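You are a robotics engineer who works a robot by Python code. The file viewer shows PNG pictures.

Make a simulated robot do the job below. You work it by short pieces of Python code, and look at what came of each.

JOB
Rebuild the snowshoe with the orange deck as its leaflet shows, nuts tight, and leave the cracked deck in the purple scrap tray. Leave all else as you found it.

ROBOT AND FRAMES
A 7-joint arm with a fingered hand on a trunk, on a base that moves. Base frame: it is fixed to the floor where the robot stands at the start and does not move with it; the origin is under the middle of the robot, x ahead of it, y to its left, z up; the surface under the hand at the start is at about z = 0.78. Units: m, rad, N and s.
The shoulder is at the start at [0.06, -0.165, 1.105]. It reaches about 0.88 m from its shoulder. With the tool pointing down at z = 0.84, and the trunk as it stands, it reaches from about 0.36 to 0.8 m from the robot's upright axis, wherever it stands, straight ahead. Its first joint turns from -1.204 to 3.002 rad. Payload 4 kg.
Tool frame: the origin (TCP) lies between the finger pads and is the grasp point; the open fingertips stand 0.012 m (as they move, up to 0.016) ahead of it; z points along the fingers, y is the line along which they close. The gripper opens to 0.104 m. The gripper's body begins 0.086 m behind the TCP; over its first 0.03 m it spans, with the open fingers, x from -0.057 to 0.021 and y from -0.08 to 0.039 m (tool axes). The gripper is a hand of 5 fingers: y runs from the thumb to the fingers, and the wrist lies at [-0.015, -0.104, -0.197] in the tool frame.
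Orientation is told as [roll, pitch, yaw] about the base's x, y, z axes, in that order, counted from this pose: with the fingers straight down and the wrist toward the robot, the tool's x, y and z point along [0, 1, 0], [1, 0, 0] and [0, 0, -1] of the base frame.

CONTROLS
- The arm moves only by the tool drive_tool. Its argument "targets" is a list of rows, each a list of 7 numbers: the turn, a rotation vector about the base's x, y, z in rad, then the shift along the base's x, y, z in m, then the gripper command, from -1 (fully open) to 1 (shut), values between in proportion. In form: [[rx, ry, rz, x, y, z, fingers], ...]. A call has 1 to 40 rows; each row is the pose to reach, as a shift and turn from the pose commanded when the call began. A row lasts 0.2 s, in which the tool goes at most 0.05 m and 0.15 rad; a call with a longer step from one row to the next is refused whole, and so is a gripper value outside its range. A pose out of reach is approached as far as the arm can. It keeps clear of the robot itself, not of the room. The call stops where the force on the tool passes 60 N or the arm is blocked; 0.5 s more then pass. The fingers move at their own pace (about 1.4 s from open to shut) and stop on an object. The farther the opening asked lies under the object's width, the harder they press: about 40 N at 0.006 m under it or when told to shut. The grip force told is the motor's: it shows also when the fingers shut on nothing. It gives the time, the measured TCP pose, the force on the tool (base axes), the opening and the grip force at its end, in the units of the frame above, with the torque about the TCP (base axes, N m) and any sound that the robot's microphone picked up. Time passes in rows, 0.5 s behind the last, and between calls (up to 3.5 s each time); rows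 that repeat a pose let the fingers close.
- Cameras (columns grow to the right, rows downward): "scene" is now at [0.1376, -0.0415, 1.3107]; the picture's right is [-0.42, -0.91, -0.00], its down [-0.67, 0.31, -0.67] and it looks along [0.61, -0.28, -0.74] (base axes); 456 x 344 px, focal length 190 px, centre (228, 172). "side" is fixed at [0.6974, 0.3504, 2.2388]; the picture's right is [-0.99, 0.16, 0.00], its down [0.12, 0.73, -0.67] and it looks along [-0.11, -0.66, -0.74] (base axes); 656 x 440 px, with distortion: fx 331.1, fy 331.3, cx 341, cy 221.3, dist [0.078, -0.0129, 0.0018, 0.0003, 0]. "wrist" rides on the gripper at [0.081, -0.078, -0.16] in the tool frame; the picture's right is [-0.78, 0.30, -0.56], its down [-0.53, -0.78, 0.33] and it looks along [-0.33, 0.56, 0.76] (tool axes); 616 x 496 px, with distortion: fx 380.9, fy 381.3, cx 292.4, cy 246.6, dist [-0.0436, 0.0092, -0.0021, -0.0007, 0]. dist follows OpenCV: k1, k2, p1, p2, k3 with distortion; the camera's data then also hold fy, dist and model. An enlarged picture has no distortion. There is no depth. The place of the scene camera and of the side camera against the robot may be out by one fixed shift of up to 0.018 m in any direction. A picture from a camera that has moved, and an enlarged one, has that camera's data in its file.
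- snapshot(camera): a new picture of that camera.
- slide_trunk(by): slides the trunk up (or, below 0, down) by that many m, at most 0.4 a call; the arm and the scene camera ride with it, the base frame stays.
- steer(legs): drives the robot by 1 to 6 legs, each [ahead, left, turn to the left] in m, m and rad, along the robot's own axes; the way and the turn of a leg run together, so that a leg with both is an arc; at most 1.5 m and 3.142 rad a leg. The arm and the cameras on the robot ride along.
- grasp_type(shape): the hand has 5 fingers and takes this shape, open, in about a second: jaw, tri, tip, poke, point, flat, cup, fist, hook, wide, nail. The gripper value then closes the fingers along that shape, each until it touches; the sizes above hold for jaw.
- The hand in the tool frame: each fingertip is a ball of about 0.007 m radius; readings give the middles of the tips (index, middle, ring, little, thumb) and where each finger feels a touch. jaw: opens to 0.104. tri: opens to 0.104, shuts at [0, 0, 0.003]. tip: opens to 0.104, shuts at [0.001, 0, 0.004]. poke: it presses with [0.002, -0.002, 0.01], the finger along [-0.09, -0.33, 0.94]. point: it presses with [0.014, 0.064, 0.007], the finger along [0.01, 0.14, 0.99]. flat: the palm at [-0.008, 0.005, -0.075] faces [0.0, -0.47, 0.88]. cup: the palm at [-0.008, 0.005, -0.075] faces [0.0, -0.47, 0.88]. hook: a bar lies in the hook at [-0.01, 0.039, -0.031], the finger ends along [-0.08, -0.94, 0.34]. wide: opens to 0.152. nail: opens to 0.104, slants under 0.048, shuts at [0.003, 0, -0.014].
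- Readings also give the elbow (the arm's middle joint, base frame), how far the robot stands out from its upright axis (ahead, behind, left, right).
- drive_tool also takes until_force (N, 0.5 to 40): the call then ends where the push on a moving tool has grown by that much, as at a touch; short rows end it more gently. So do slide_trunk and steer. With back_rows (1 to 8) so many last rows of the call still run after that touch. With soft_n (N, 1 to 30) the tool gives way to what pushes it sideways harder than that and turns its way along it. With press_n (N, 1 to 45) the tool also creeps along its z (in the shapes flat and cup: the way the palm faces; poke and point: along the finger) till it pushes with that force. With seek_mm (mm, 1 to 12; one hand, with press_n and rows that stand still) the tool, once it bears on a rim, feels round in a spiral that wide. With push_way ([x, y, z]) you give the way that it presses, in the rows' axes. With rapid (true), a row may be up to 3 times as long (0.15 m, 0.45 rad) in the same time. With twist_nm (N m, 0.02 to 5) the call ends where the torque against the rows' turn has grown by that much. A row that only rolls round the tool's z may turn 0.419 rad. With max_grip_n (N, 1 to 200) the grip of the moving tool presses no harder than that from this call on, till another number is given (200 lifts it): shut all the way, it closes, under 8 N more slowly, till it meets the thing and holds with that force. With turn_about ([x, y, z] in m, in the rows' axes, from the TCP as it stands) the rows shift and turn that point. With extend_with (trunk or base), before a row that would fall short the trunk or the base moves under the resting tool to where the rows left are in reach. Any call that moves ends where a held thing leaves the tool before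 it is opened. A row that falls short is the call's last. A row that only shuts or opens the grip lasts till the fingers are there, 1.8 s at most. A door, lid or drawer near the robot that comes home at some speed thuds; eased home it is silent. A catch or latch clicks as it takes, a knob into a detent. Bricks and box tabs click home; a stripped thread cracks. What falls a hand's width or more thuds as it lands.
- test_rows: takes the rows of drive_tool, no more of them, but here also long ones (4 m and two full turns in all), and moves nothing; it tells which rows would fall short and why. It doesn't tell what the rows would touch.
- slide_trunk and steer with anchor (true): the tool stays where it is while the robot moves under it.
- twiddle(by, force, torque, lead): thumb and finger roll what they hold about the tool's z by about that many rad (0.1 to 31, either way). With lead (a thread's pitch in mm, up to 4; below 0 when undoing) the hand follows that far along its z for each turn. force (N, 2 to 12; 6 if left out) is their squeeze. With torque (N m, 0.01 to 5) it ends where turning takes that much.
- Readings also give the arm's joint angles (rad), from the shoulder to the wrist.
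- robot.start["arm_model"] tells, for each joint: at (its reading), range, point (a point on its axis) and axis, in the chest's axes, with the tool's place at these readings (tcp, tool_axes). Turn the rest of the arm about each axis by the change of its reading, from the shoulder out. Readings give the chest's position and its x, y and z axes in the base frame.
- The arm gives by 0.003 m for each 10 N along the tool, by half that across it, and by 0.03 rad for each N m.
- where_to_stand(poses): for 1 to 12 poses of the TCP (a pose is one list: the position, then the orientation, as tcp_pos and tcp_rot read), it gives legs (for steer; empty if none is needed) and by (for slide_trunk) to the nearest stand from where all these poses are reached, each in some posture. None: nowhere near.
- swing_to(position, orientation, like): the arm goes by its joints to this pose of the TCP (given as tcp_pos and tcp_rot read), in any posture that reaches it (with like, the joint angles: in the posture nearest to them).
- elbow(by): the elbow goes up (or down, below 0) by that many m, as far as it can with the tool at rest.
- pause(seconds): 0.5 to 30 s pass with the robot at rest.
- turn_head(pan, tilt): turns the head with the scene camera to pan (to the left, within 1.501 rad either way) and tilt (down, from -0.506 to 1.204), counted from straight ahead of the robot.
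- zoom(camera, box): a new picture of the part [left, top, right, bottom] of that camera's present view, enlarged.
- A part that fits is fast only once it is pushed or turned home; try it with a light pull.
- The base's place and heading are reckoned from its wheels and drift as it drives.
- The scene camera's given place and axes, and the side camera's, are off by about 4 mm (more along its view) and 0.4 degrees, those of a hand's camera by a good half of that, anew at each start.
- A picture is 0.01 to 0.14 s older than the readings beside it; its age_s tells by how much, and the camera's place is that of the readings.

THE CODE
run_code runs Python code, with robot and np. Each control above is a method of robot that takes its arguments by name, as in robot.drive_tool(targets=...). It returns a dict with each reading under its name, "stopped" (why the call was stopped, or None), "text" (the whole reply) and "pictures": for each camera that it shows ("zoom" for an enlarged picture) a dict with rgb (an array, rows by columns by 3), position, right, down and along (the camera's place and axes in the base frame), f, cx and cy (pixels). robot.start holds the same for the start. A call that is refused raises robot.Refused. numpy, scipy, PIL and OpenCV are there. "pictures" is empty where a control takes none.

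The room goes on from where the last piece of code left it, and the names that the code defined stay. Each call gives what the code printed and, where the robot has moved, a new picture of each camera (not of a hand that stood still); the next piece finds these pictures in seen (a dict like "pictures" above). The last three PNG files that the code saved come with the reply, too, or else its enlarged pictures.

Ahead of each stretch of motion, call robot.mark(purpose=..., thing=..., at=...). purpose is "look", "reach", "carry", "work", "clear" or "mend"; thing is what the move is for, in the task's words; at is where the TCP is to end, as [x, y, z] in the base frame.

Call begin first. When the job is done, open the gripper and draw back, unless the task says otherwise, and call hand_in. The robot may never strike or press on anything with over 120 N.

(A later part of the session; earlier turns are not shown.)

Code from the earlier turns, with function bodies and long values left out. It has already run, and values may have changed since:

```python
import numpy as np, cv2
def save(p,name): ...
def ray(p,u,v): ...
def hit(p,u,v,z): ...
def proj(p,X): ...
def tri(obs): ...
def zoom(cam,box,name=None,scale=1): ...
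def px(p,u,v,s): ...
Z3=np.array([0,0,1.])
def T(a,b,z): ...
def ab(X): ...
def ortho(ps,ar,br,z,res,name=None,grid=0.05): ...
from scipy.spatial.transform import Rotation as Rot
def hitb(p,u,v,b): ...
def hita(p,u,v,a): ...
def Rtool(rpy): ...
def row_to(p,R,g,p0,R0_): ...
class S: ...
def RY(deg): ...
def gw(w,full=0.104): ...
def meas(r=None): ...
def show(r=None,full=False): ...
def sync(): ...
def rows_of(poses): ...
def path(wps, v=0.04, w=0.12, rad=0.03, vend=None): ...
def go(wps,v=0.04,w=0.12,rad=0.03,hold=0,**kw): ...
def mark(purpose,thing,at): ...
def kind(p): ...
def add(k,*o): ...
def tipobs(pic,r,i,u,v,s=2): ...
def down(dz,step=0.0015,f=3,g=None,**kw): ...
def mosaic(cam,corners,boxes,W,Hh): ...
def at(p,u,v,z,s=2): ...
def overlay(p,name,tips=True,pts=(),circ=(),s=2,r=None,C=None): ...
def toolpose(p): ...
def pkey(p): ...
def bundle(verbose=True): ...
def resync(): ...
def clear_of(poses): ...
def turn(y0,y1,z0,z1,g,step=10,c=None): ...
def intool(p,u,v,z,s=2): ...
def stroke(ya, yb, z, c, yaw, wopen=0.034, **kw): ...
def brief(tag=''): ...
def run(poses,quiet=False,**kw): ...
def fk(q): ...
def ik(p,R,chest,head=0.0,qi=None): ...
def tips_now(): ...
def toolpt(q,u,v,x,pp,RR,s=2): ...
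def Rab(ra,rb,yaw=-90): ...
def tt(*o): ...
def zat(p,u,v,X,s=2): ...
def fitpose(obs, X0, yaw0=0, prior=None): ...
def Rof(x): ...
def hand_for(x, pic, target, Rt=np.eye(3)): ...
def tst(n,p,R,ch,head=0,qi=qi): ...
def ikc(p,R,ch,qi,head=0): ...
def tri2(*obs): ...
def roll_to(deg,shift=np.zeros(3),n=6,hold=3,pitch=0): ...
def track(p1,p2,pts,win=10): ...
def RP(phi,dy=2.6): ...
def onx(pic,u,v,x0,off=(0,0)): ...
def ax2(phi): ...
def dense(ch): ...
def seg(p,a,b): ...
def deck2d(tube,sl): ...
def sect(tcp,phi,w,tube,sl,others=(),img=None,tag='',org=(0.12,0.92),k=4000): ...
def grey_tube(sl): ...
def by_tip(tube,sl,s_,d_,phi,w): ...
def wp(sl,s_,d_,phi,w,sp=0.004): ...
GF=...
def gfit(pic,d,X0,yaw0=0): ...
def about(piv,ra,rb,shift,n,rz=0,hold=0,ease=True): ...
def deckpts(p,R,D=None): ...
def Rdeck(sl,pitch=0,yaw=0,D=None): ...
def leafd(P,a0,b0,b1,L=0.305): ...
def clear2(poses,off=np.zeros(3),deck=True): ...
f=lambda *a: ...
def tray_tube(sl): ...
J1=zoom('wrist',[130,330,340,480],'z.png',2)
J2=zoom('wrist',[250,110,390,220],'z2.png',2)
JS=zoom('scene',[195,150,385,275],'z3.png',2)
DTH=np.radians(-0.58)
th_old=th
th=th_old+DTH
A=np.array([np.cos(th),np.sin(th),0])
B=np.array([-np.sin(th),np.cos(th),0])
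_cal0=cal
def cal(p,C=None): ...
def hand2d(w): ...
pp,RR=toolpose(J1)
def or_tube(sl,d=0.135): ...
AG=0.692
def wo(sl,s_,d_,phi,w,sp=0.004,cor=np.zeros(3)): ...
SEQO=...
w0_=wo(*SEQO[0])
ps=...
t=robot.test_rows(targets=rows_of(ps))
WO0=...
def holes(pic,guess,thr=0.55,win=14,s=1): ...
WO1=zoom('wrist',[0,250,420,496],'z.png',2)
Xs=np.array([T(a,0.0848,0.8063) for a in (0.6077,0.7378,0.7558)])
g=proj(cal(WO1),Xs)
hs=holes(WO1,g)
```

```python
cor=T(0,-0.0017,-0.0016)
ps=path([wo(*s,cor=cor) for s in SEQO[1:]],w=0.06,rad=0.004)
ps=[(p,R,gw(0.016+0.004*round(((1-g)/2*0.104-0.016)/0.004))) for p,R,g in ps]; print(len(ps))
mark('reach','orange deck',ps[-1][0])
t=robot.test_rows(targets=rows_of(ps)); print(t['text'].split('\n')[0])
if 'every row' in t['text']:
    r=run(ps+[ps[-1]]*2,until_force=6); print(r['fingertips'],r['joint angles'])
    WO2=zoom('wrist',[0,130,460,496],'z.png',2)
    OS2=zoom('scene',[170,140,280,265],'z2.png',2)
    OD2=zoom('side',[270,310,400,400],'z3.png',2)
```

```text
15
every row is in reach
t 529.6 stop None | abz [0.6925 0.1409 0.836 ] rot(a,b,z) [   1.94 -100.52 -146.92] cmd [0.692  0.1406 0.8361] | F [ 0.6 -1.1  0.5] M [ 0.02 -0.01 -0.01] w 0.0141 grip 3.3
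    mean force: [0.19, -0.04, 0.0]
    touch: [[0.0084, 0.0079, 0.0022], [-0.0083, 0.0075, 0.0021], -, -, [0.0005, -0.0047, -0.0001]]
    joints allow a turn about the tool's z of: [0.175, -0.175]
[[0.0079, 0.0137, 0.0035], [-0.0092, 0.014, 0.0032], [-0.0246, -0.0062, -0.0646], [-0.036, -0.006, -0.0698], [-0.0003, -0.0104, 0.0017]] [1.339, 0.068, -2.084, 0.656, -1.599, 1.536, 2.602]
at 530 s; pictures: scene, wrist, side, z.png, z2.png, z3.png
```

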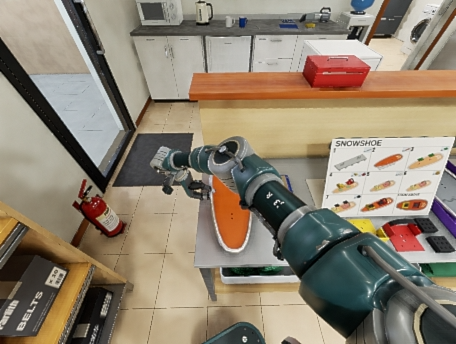

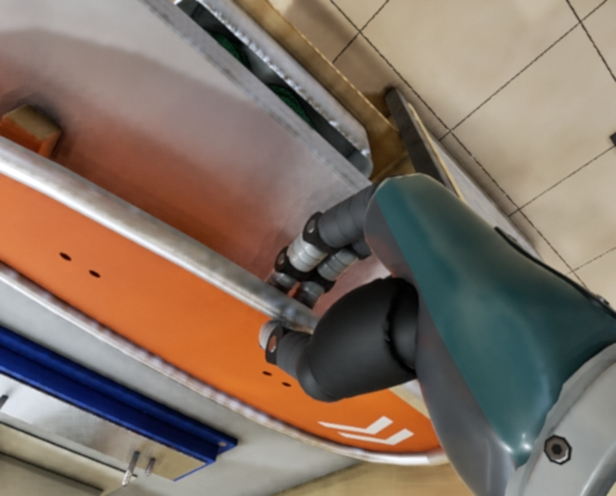

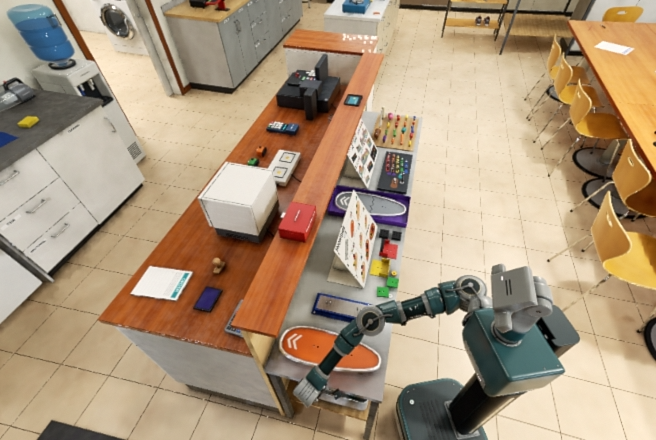

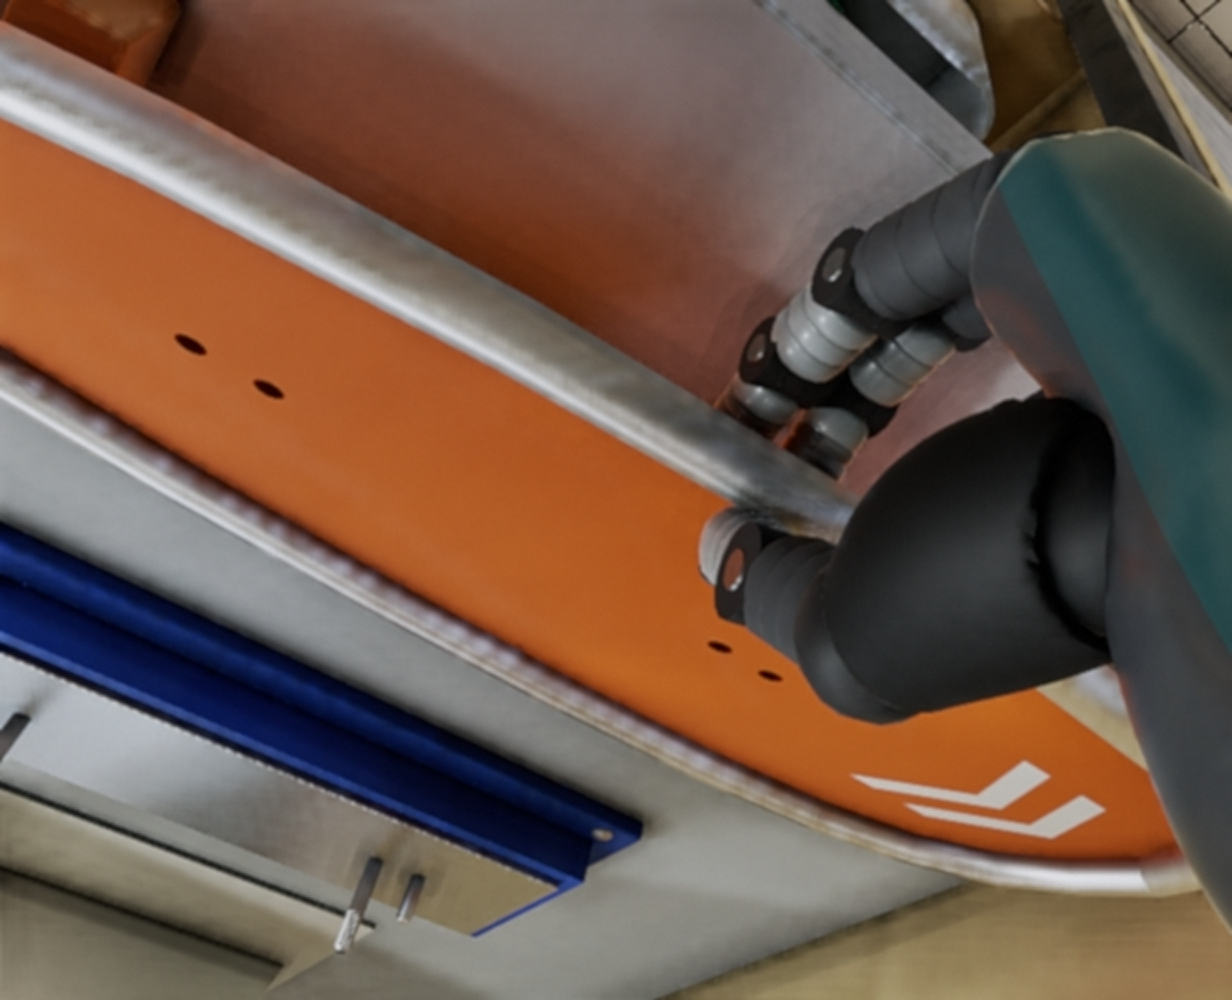

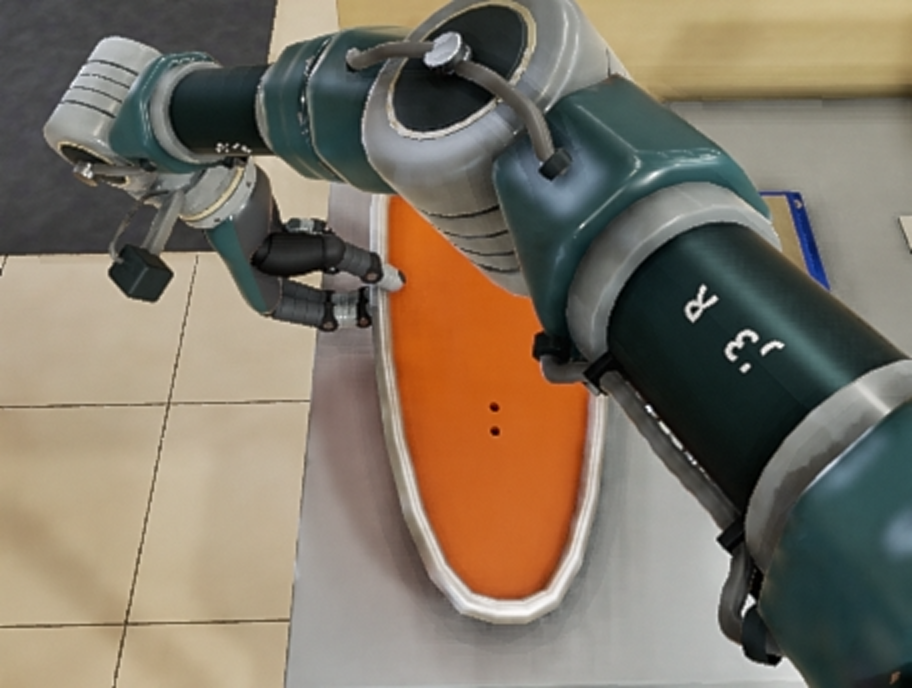

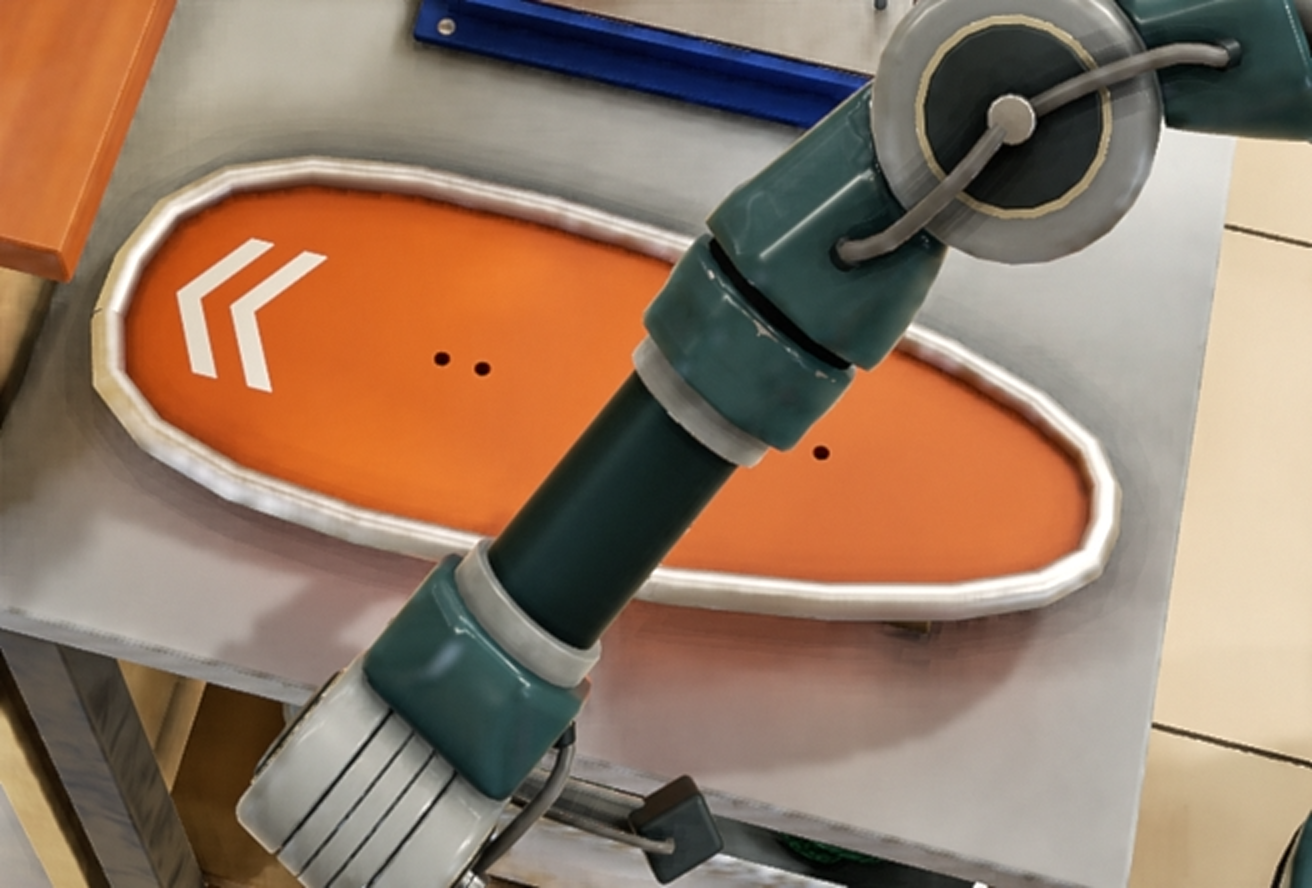

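```python
WO2=zoom('wrist',[0,130,460,496])
def ofit(pic,guess,extra=(),X0=(0.74,0.08,0.82),chev=None):
    hs=holes(pic,[((u+.5)/2-.5,(v+.5)/2-.5) for u,v in guess.values()],win=12)
    obs=[(pic,u,v,1,GF[k]) for k,(u,v) in zip(guess,hs)]+[(pic,u,v,2,GF[k]) for k,(u,v) in (chev or {}).items()]+list(extra)
    x=fitpose(obs,list(X0)); pp,RR=toolpose(pic); tb=T(*x[:3])+Rof(x)@T(AG-0.7378,0.0854,0.002)
    print('tube',np.round(ab(tb),4),'in tool',np.round(RR.T@(tb-pp),4),'normal in tool',np.round(RR.T@Rof(x)@Z3,3),'tcp',np.round(ab(pp),4)); return x
x=ofit(WO2,dict(RP=(190,345),RH=(268,389),H=(720,647),P=(769,676)),chev=dict(cL=(1025,761),cR=(851,774)))
x2=fitpose([(OD2,u,v,2,GF[k]) for k,(u,v) in dict(P=(442,358),H=(482,369),RP=(821,453),cL=(271,392),cR=(327,257)).items()]+[(OS2,u,v,2,GF[k]) for k,(u,v) in dict(RH=(494,407),RP=(495,431)).items()],[0.74,0.08,0.82])
print(f(WO2,130,50,0.801),f(WO2,178,5,0.7815))
```

```text
origin [0.7381 0.0673 0.8107] tilt a,b / yaw [16.66 -0.24  0.43] rms mm 0.091
tube [0.6916 0.1482 0.8368] in tool [ 0.0009  0.0011 -0.0061] normal in tool [ 0.02  -0.997 -0.08 ] tcp [0.6928 0.1422 0.8357]
origin [0.7391 0.0672 0.8114] tilt a,b / yaw [ 1.682e+01 -7.100e-01 -1.000e-02] rms mm 0.205
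[0.5539 0.1186 0.801 ] [0.5517 0.1186 0.7815]
at 530 s; pictures: 540_zoom.png
```

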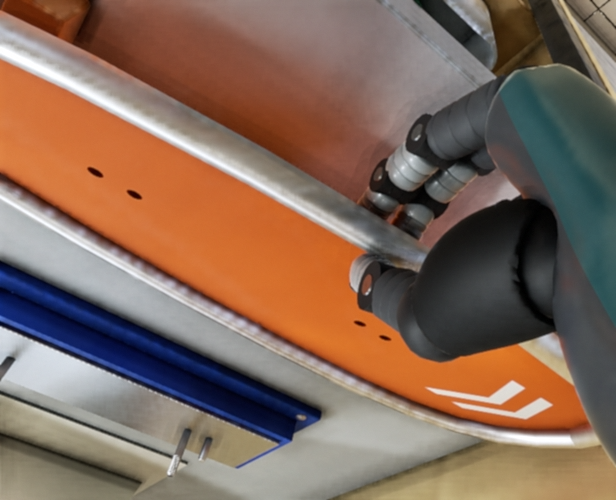

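```python
r=run([(S.p.copy(),S.R,1.0)]*5,max_grip_n=200); print(r['fingertips'])
WO3=zoom('wrist',[0,130,460,496],'z.png',2)
```

```text
t 531.6 stop None | abz [0.6925 0.1412 0.8359] rot(a,b,z) [   2.04 -100.24 -146.99] cmd [0.692  0.1406 0.8361] | F [ 0.  -0.3  0.4] M [ 0.19  0.03 -0.01] w 0.0121 grip 40.6
    mean force: [-0.27, -0.18, -0.03]
    touch: [[0.0079, 0.0087, 0.0016], [-0.01, 0.0082, 0.001], -, -, [0.0005, -0.0012, -0.0041]]
    joints allow a turn about the tool's z of: [0.175, -0.175]
[[0.0067, 0.0129, 0.0025], [-0.0098, 0.0123, 0.002], [-0.0248, -0.0035, -0.0651], [-0.037, -0.0051, -0.0705], [0.0005, -0.0055, -0.0005]]
at 532 s; pictures: scene, wrist, side, z.png
```

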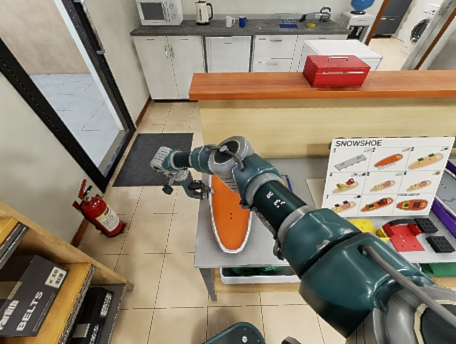

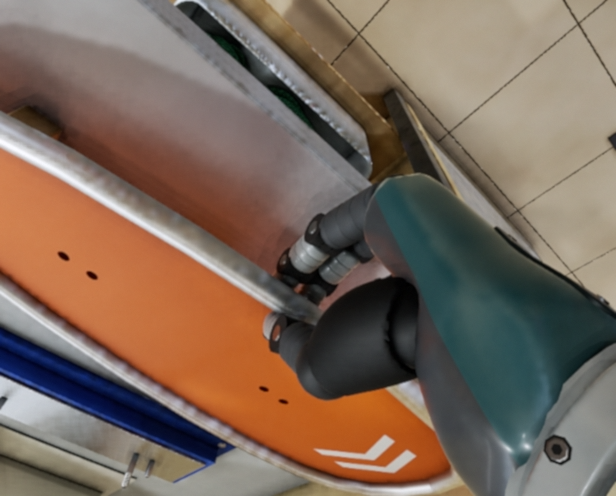

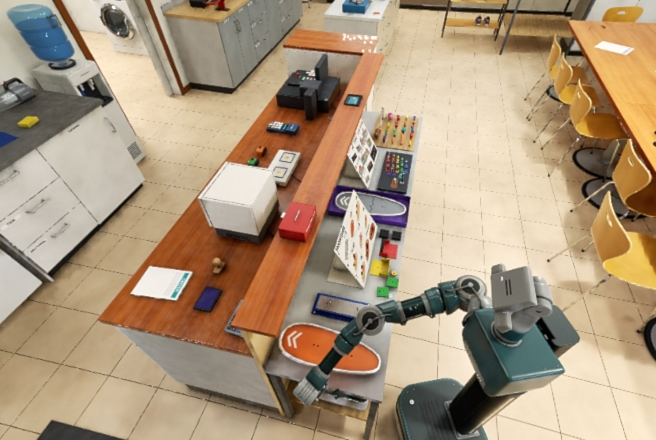

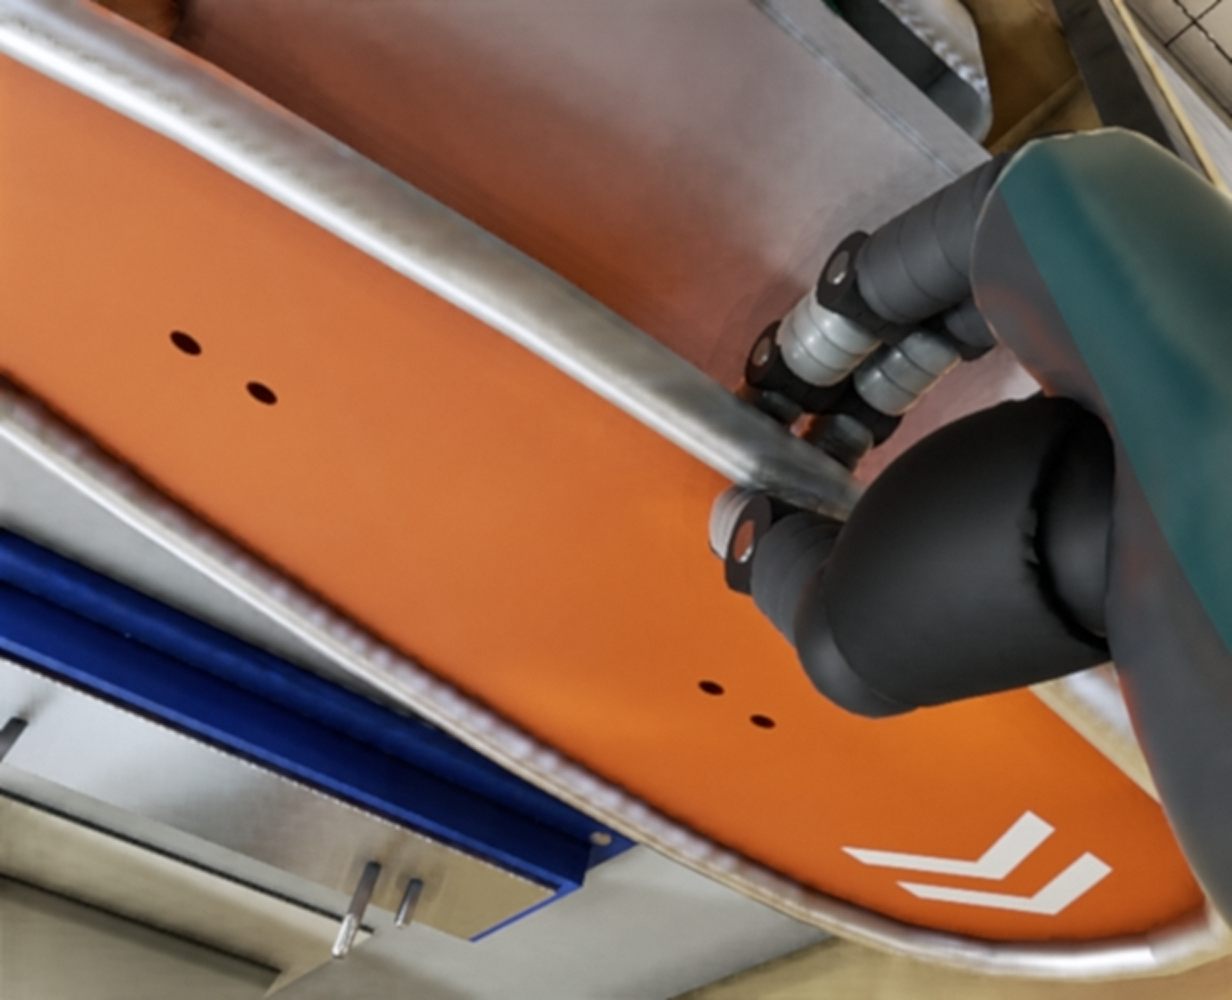

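```python
WO3=zoom('wrist',[0,130,460,496],'z.png',2)
x=ofit(WO3,dict(RP=(185,342),RH=(261,392),H=(711,688),P=(762,721)),chev=dict(cL=(1030,810),cR=(841,848)))
pp,RR=toolpose(WO3); DinT=(RR.T@(T(*x[:3])-pp),RR.T@Rof(x)); d=deckpts(pp,RR); print(np.round(d[1::2],4))
for a_ in (0.55,0.83):
    print([np.round(ab(T(*x[:3])+Rof(x)@T(a_-0.7378,b_,-0.005)),4) for b_ in(-0.02,0.05)])
OD3=zoom('side',[270,310,400,400],'z3.png',2)
```

```text
origin [0.7367 0.0672 0.8238] tilt a,b / yaw [ 9.26 -4.56 -0.31] rms mm 0.097
tube [0.6908 0.1517 0.8359] in tool [ 0.0014  0.0038 -0.0094] normal in tool [ 0.087 -0.973 -0.213] tcp [0.6926 0.1417 0.836 ]
[[ 8.987e-01  6.660e-02  8.387e-01]
 [ 8.974e-01  4.690e-02  8.354e-01]
 [ 8.868e-01  2.120e-02  8.304e-01]
 [ 8.611e-01 -4.000e-04  8.247e-01]
 [ 8.194e-01 -1.370e-02  8.192e-01]
 [ 7.596e-01 -1.850e-02  8.136e-01]
 [ 6.998e-01 -1.740e-02  8.090e-01]
 [ 6.399e-01 -1.190e-02  8.051e-01]
 [ 5.850e-01 -1.900e-03  8.023e-01]
 [ 5.300e-01  1.200e-02  8.001e-01]
 [ 4.899e-01  3.080e-02  8.000e-01]
 [ 4.738e-01  4.960e-02  8.018e-01]
 [ 4.716e-01  6.730e-02  8.045e-01]]
[array([0.5499, 0.0505, 0.8009]), array([0.5498, 0.1196, 0.8122])]
[array([0.829 , 0.0472, 0.8228]), array([0.829 , 0.1163, 0.8341])]
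at 532 s; pictures: z.png, z3.png
```

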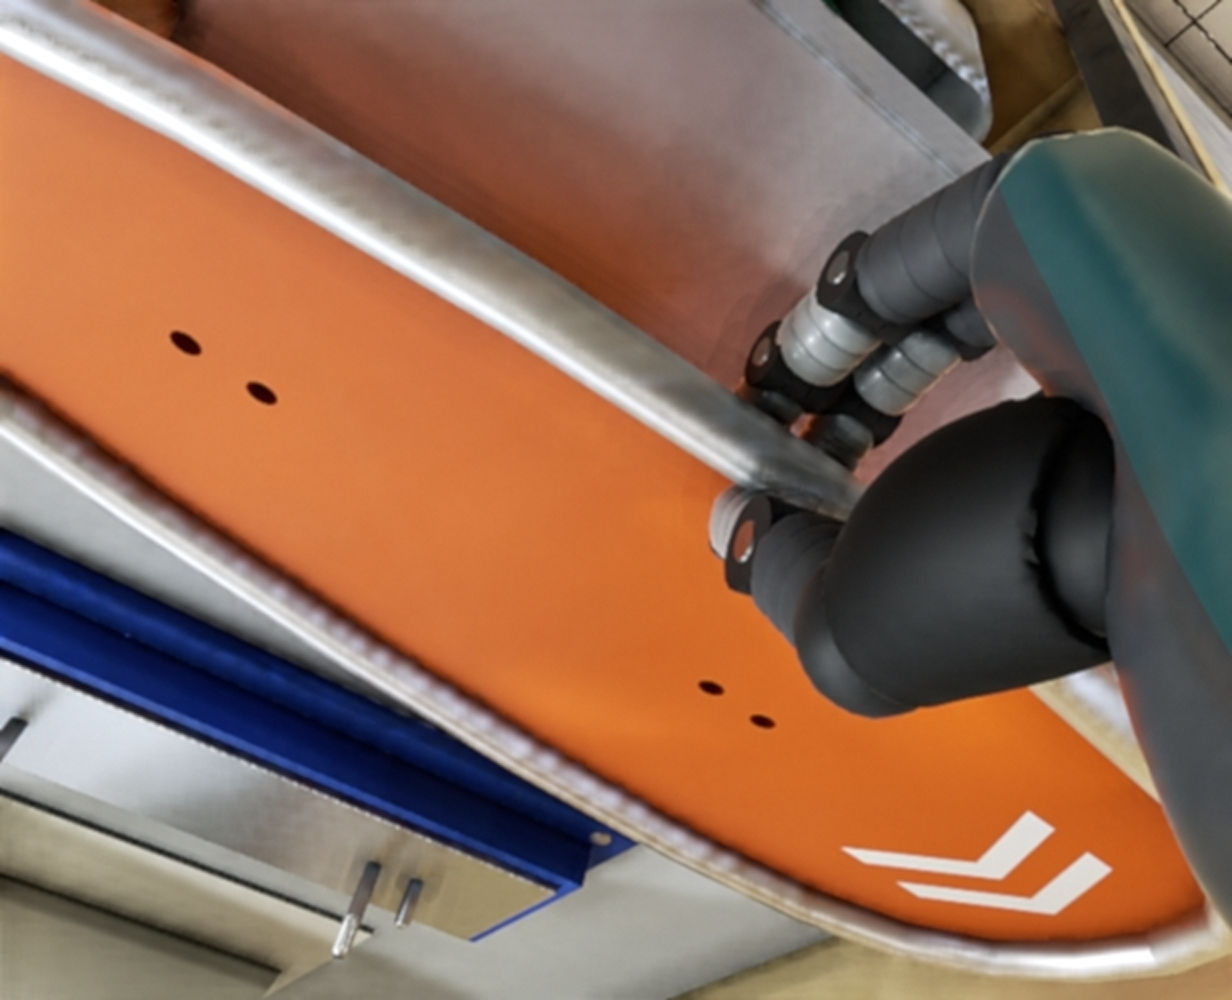

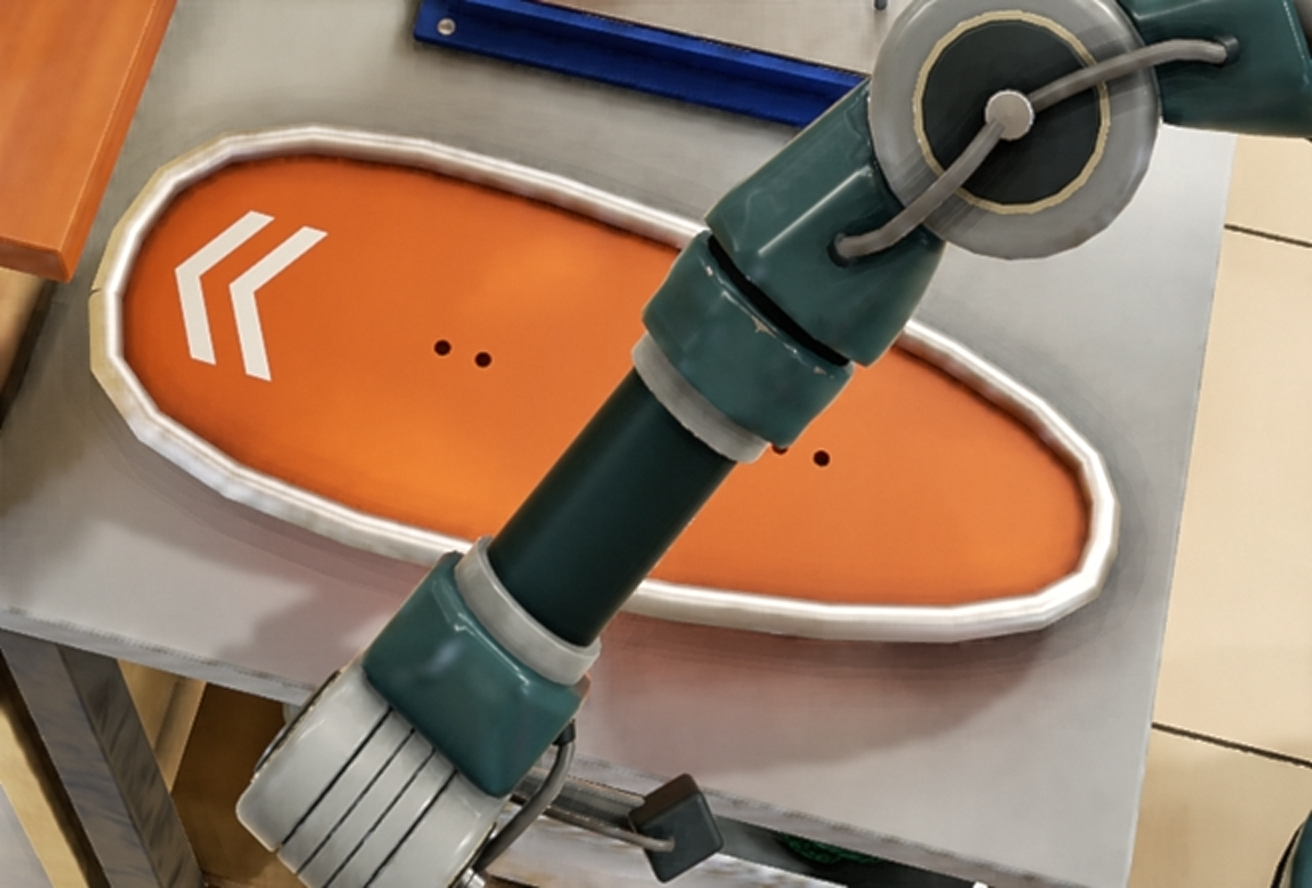

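```python
print('stud top',f(WO3,341,952,0.8385),'pin',f(WO3,403,922,0.8227),'bases',f(WO3,373,866,0.8088),f(WO3,414,883,0.8088))
def hand_at(Hpos,sl,pitch=0,yaw=0,D=None):
    D=D or DinT; R=Rdeck(sl,pitch,yaw,D); return Hpos-R@D[0],R
ph,Rh=hand_at(T(0.7375,-0.1402,0.868),5,-1.5); print(ab(ph),np.degrees(np.arccos(-Rh[2,2])))
mark('carry','orange deck',ph+[0,0,-0.04])
pa,Ra=hand_at(T(0.7367,0.06,0.868),8,-3)
pb,Rb=hand_at(T(0.737,-0.04,0.885),6,-2)
pc,Rc2=hand_at(T(0.7375,-0.125,0.88),5,-1.5)
wps=[(S.p+[0,0,0.012],None,1.0,0.006),(pa,Ra,1.0,0.015),(pb,Rb,1.0,0.022),(pc,Rc2,1.0,0.022),(ph,Rh,1.0,0.01)]
ps=path(wps,w=0.05,rad=0.03); print(len(ps),clear2(ps))
print([round(float(deckpts(p,R)[:,2].min()),3) for p,R,g in ps]); print([round(float(deckpts(p,R)[:,1].min()),3) for p,R,g in ps])
t=robot.test_rows(targets=rows_of(ps)); print(t['text'].split('\n')[0])
if 'every row' in t['text']:
    r=run(ps[:6]+[ps[5]]*2); print(r['fingertips'])
    WO4=zoom('wrist',[0,130,460,496],'z.png',2)
```

```text
stud top [ 0.7366 -0.1374  0.8385] pin [ 0.7551 -0.1392  0.8227] bases [ 0.7371 -0.1403  0.8088] [ 0.7548 -0.1408  0.8088]
[ 0.69338992 -0.06529829  0.87694986] 72.71414175179818
16 {'leaf1': (0.042, 'deck', 15), 'leaf2': (0.782, 'deck', 15), 'counter': (0.086, 'wrist', 9), 'panel': (0.023, 'deck', 15)}
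[0.804, 0.809, 0.82, 0.837, 0.852, 0.857, 0.862, 0.867, 0.871, 0.873, 0.873, 0.872, 0.872, 0.868, 0.862, 0.86]
[-0.019, -0.02, -0.021, -0.023, -0.033, -0.054, -0.075, -0.096, -0.117, -0.138, -0.159, -0.18, -0.201, -0.215, -0.223, -0.226]
every row is in reach
t 534.2 stop None | abz [0.6928 0.1057 0.8857] rot(a,b,z) [   0.22 -101.72 -144.06] cmd [0.6923 0.1063 0.884 ] | F [ 0.  0. -3.] M [ 0.21 -0.02  0.01] w 0.0104 grip 40.2
    mean force: [0.07, 0.09, -2.77]
    touch: [[0.01, 0.0066, 0.0023], [-0.0098, 0.0095, 0.0022], -, -, [-0.0001, -0.003, -0.0048]]
    joints allow a turn about the tool's z of: [0.349, -0.349]
[[0.01, 0.0105, 0.0027], [-0.0085, 0.0131, 0.0027], [-0.0248, -0.0035, -0.0651], [-0.037, -0.0051, -0.0705], [-0.0001, -0.0052, -0.0002]]
at 534 s; pictures: scene, wrist, side, z.png
```

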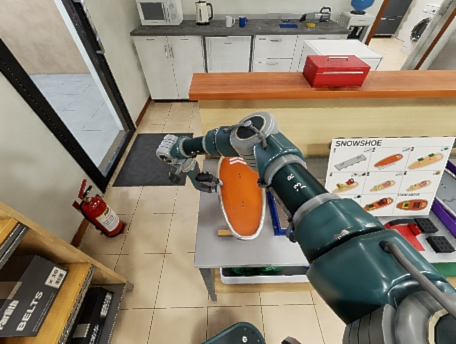

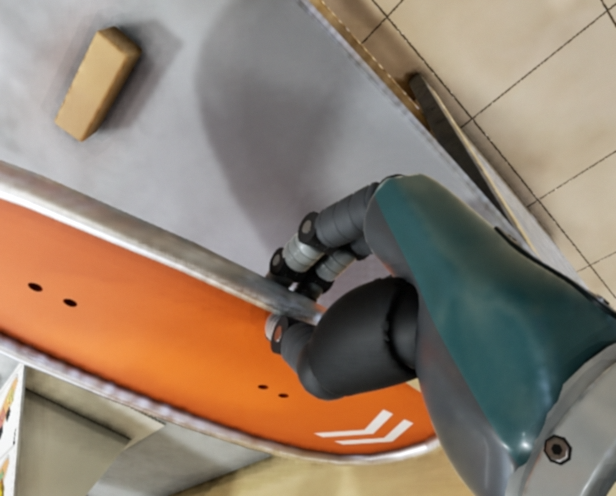

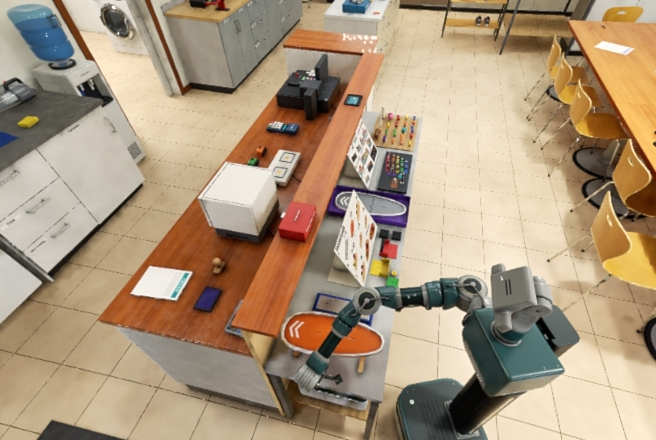

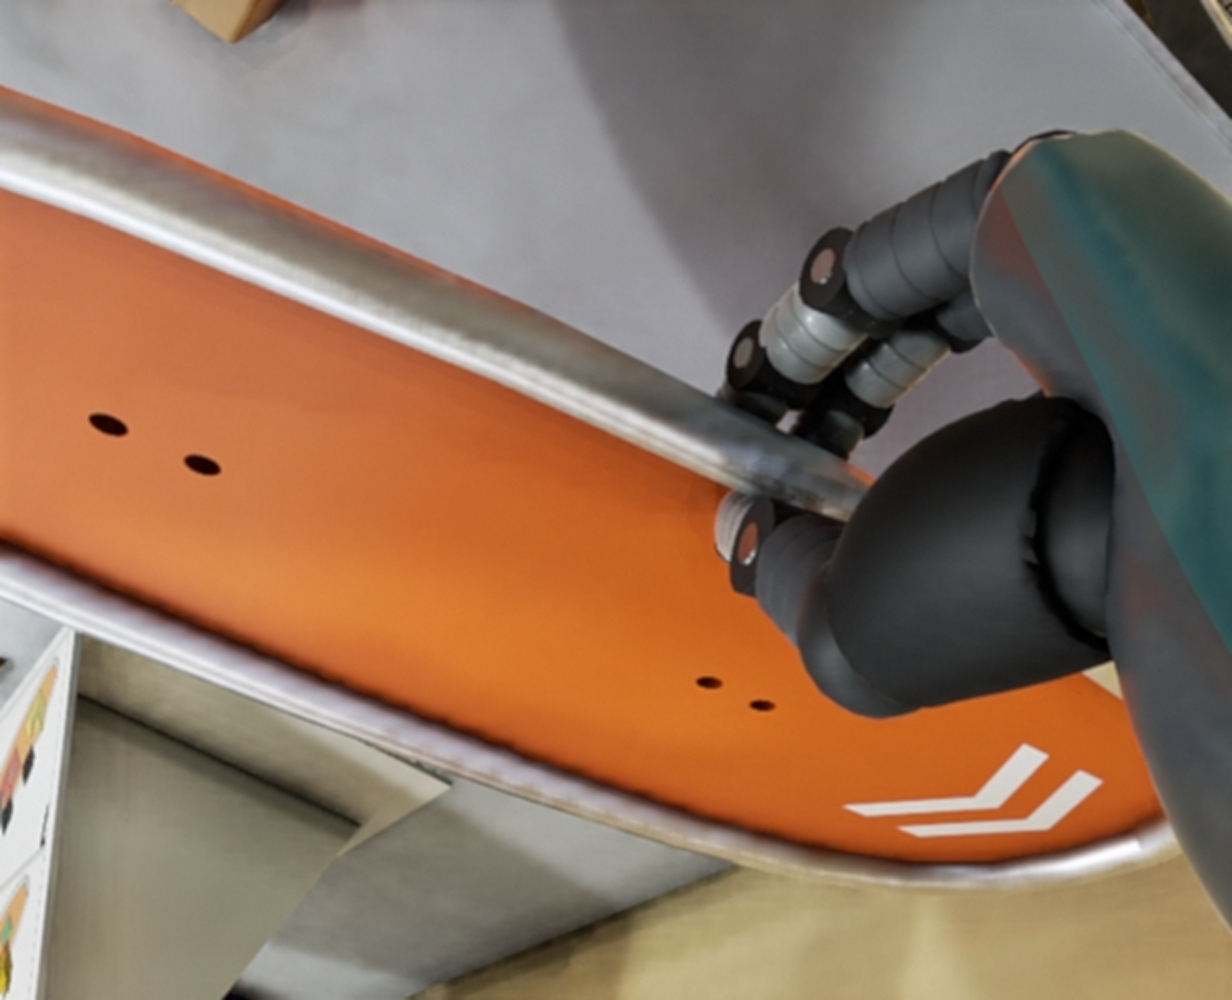

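```python
WO4=zoom('wrist',[0,130,460,496])
x=ofit(WO4,dict(RP=(108,424),RH=(202,464),H=(709,682),P=(762,705)),chev=dict(cL=(1026,743),cR=(842,806)))
pp,RR=toolpose(WO4); D2=(RR.T@(T(*x[:3])-pp),RR.T@Rof(x)); d=deckpts(pp,RR,D2); print(np.round(d[1::2],4))
OD4=zoom('side',[270,280,400,390],'z3.png',2)
```

```text
origin [0.7352 0.0332 0.8726] tilt a,b / yaw [3.09 7.24 0.55] rms mm 0.109
tube [0.6895 0.1177 0.885 ] in tool [ 0.0017  0.0032 -0.0103] normal in tool [-0.087 -0.957 -0.277] tcp [0.6917 0.1071 0.8846]
[[ 0.8968  0.0368  0.8543]
 [ 0.8956  0.0168  0.8533]
 [ 0.8851 -0.0094  0.8533]
 [ 0.8597 -0.032   0.8553]
 [ 0.8183 -0.0464  0.8597]
 [ 0.7588 -0.0528  0.867 ]
 [ 0.6993 -0.0532  0.8745]
 [ 0.6397 -0.0491  0.8823]
 [ 0.585  -0.0404  0.8897]
 [ 0.5302 -0.0276  0.8974]
 [ 0.4902 -0.0096  0.9035]
 [ 0.474   0.009   0.9065]
 [ 0.4718  0.0269  0.9078]]
at 534 s; pictures: z3.png
```

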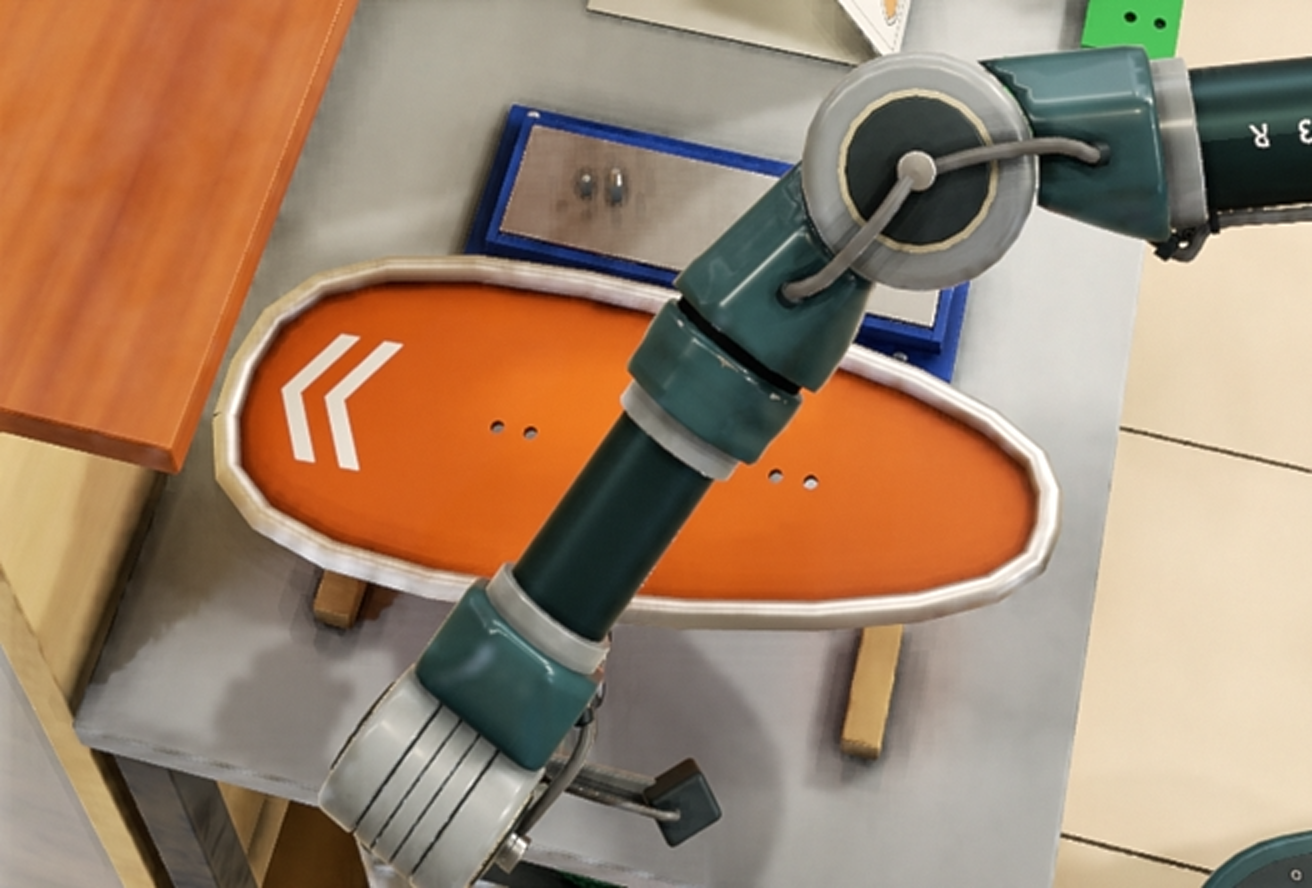

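```python
DinT=D2
cor=S.p-pp; print(ab(cor))
pb,Rb=hand_at(T(0.737,-0.06,0.876),4,4.5)
pc,Rc2=hand_at(T(0.7375,-0.132,0.872),4,3.5)
ph,Rh=hand_at(T(0.7375,-0.1402,0.858),4,3.5)
ps=path([(pb,Rb,1.0,0.018),(pc,Rc2,1.0,0.018),(ph,Rh,1.0,0.007)],w=0.05,rad=0.02); print(len(ps),clear2(ps),ab(ph),np.degrees(np.arccos(-Rh[2,2])))
t=robot.test_rows(targets=rows_of(ps)); print(t['text'].split('\n')[0])
if 'every row' in t['text']:
    r=run(ps+[ps[-1]]*3); print(r['fingertips'],r['joint angles'])
    WO5=zoom('wrist',[0,130,460,496],'z.png',2)
    OS5=zoom('scene',[230,150,330,265],'z2.png',2)
    OD5=zoom('side',[290,270,400,345],'z3.png',2)
```

```text
[ 0.00067133 -0.00075513 -0.00061894]
13 {'leaf1': (0.042, 'deck', 12), 'leaf2': (0.782, 'deck', 12), 'counter': (0.091, 'wrist', 4), 'panel': (0.023, 'deck', 12)} [ 0.6943456  -0.0658051   0.86824256] 69.73684799497576
every row is in reach
t 537.6 stop None | abz [ 0.6942 -0.0652  0.8685] rot(a,b,z) [   4.16 -102.67 -146.8 ] cmd [ 0.6943 -0.0658  0.8682] | F [-0.6 -0.3 -2.9] M [ 0.19 -0.06  0.01] w 0.0098 grip 40.2
    mean force: [0.06, -0.43, -2.76]
    touch: [[0.0095, 0.0077, 0.0008], [-0.0077, 0.0059, -0.0002], -, -, [0.0027, -0.0021, -0.0058]]
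    joints allow a turn about the tool's z of: [0.175, -1.222]
[[0.0083, 0.0112, 0.0028], [-0.0065, 0.0092, 0.0022], [-0.0248, -0.0035, -0.0651], [-0.037, -0.0051, -0.0705], [0.0026, -0.0041, -0.0004]] [1.527, 0.679, -2.159, 1.37, -1.777, 1.466, 2.735]
at 538 s; pictures: scene, wrist, side, z.png, z2.png, z3.png
```

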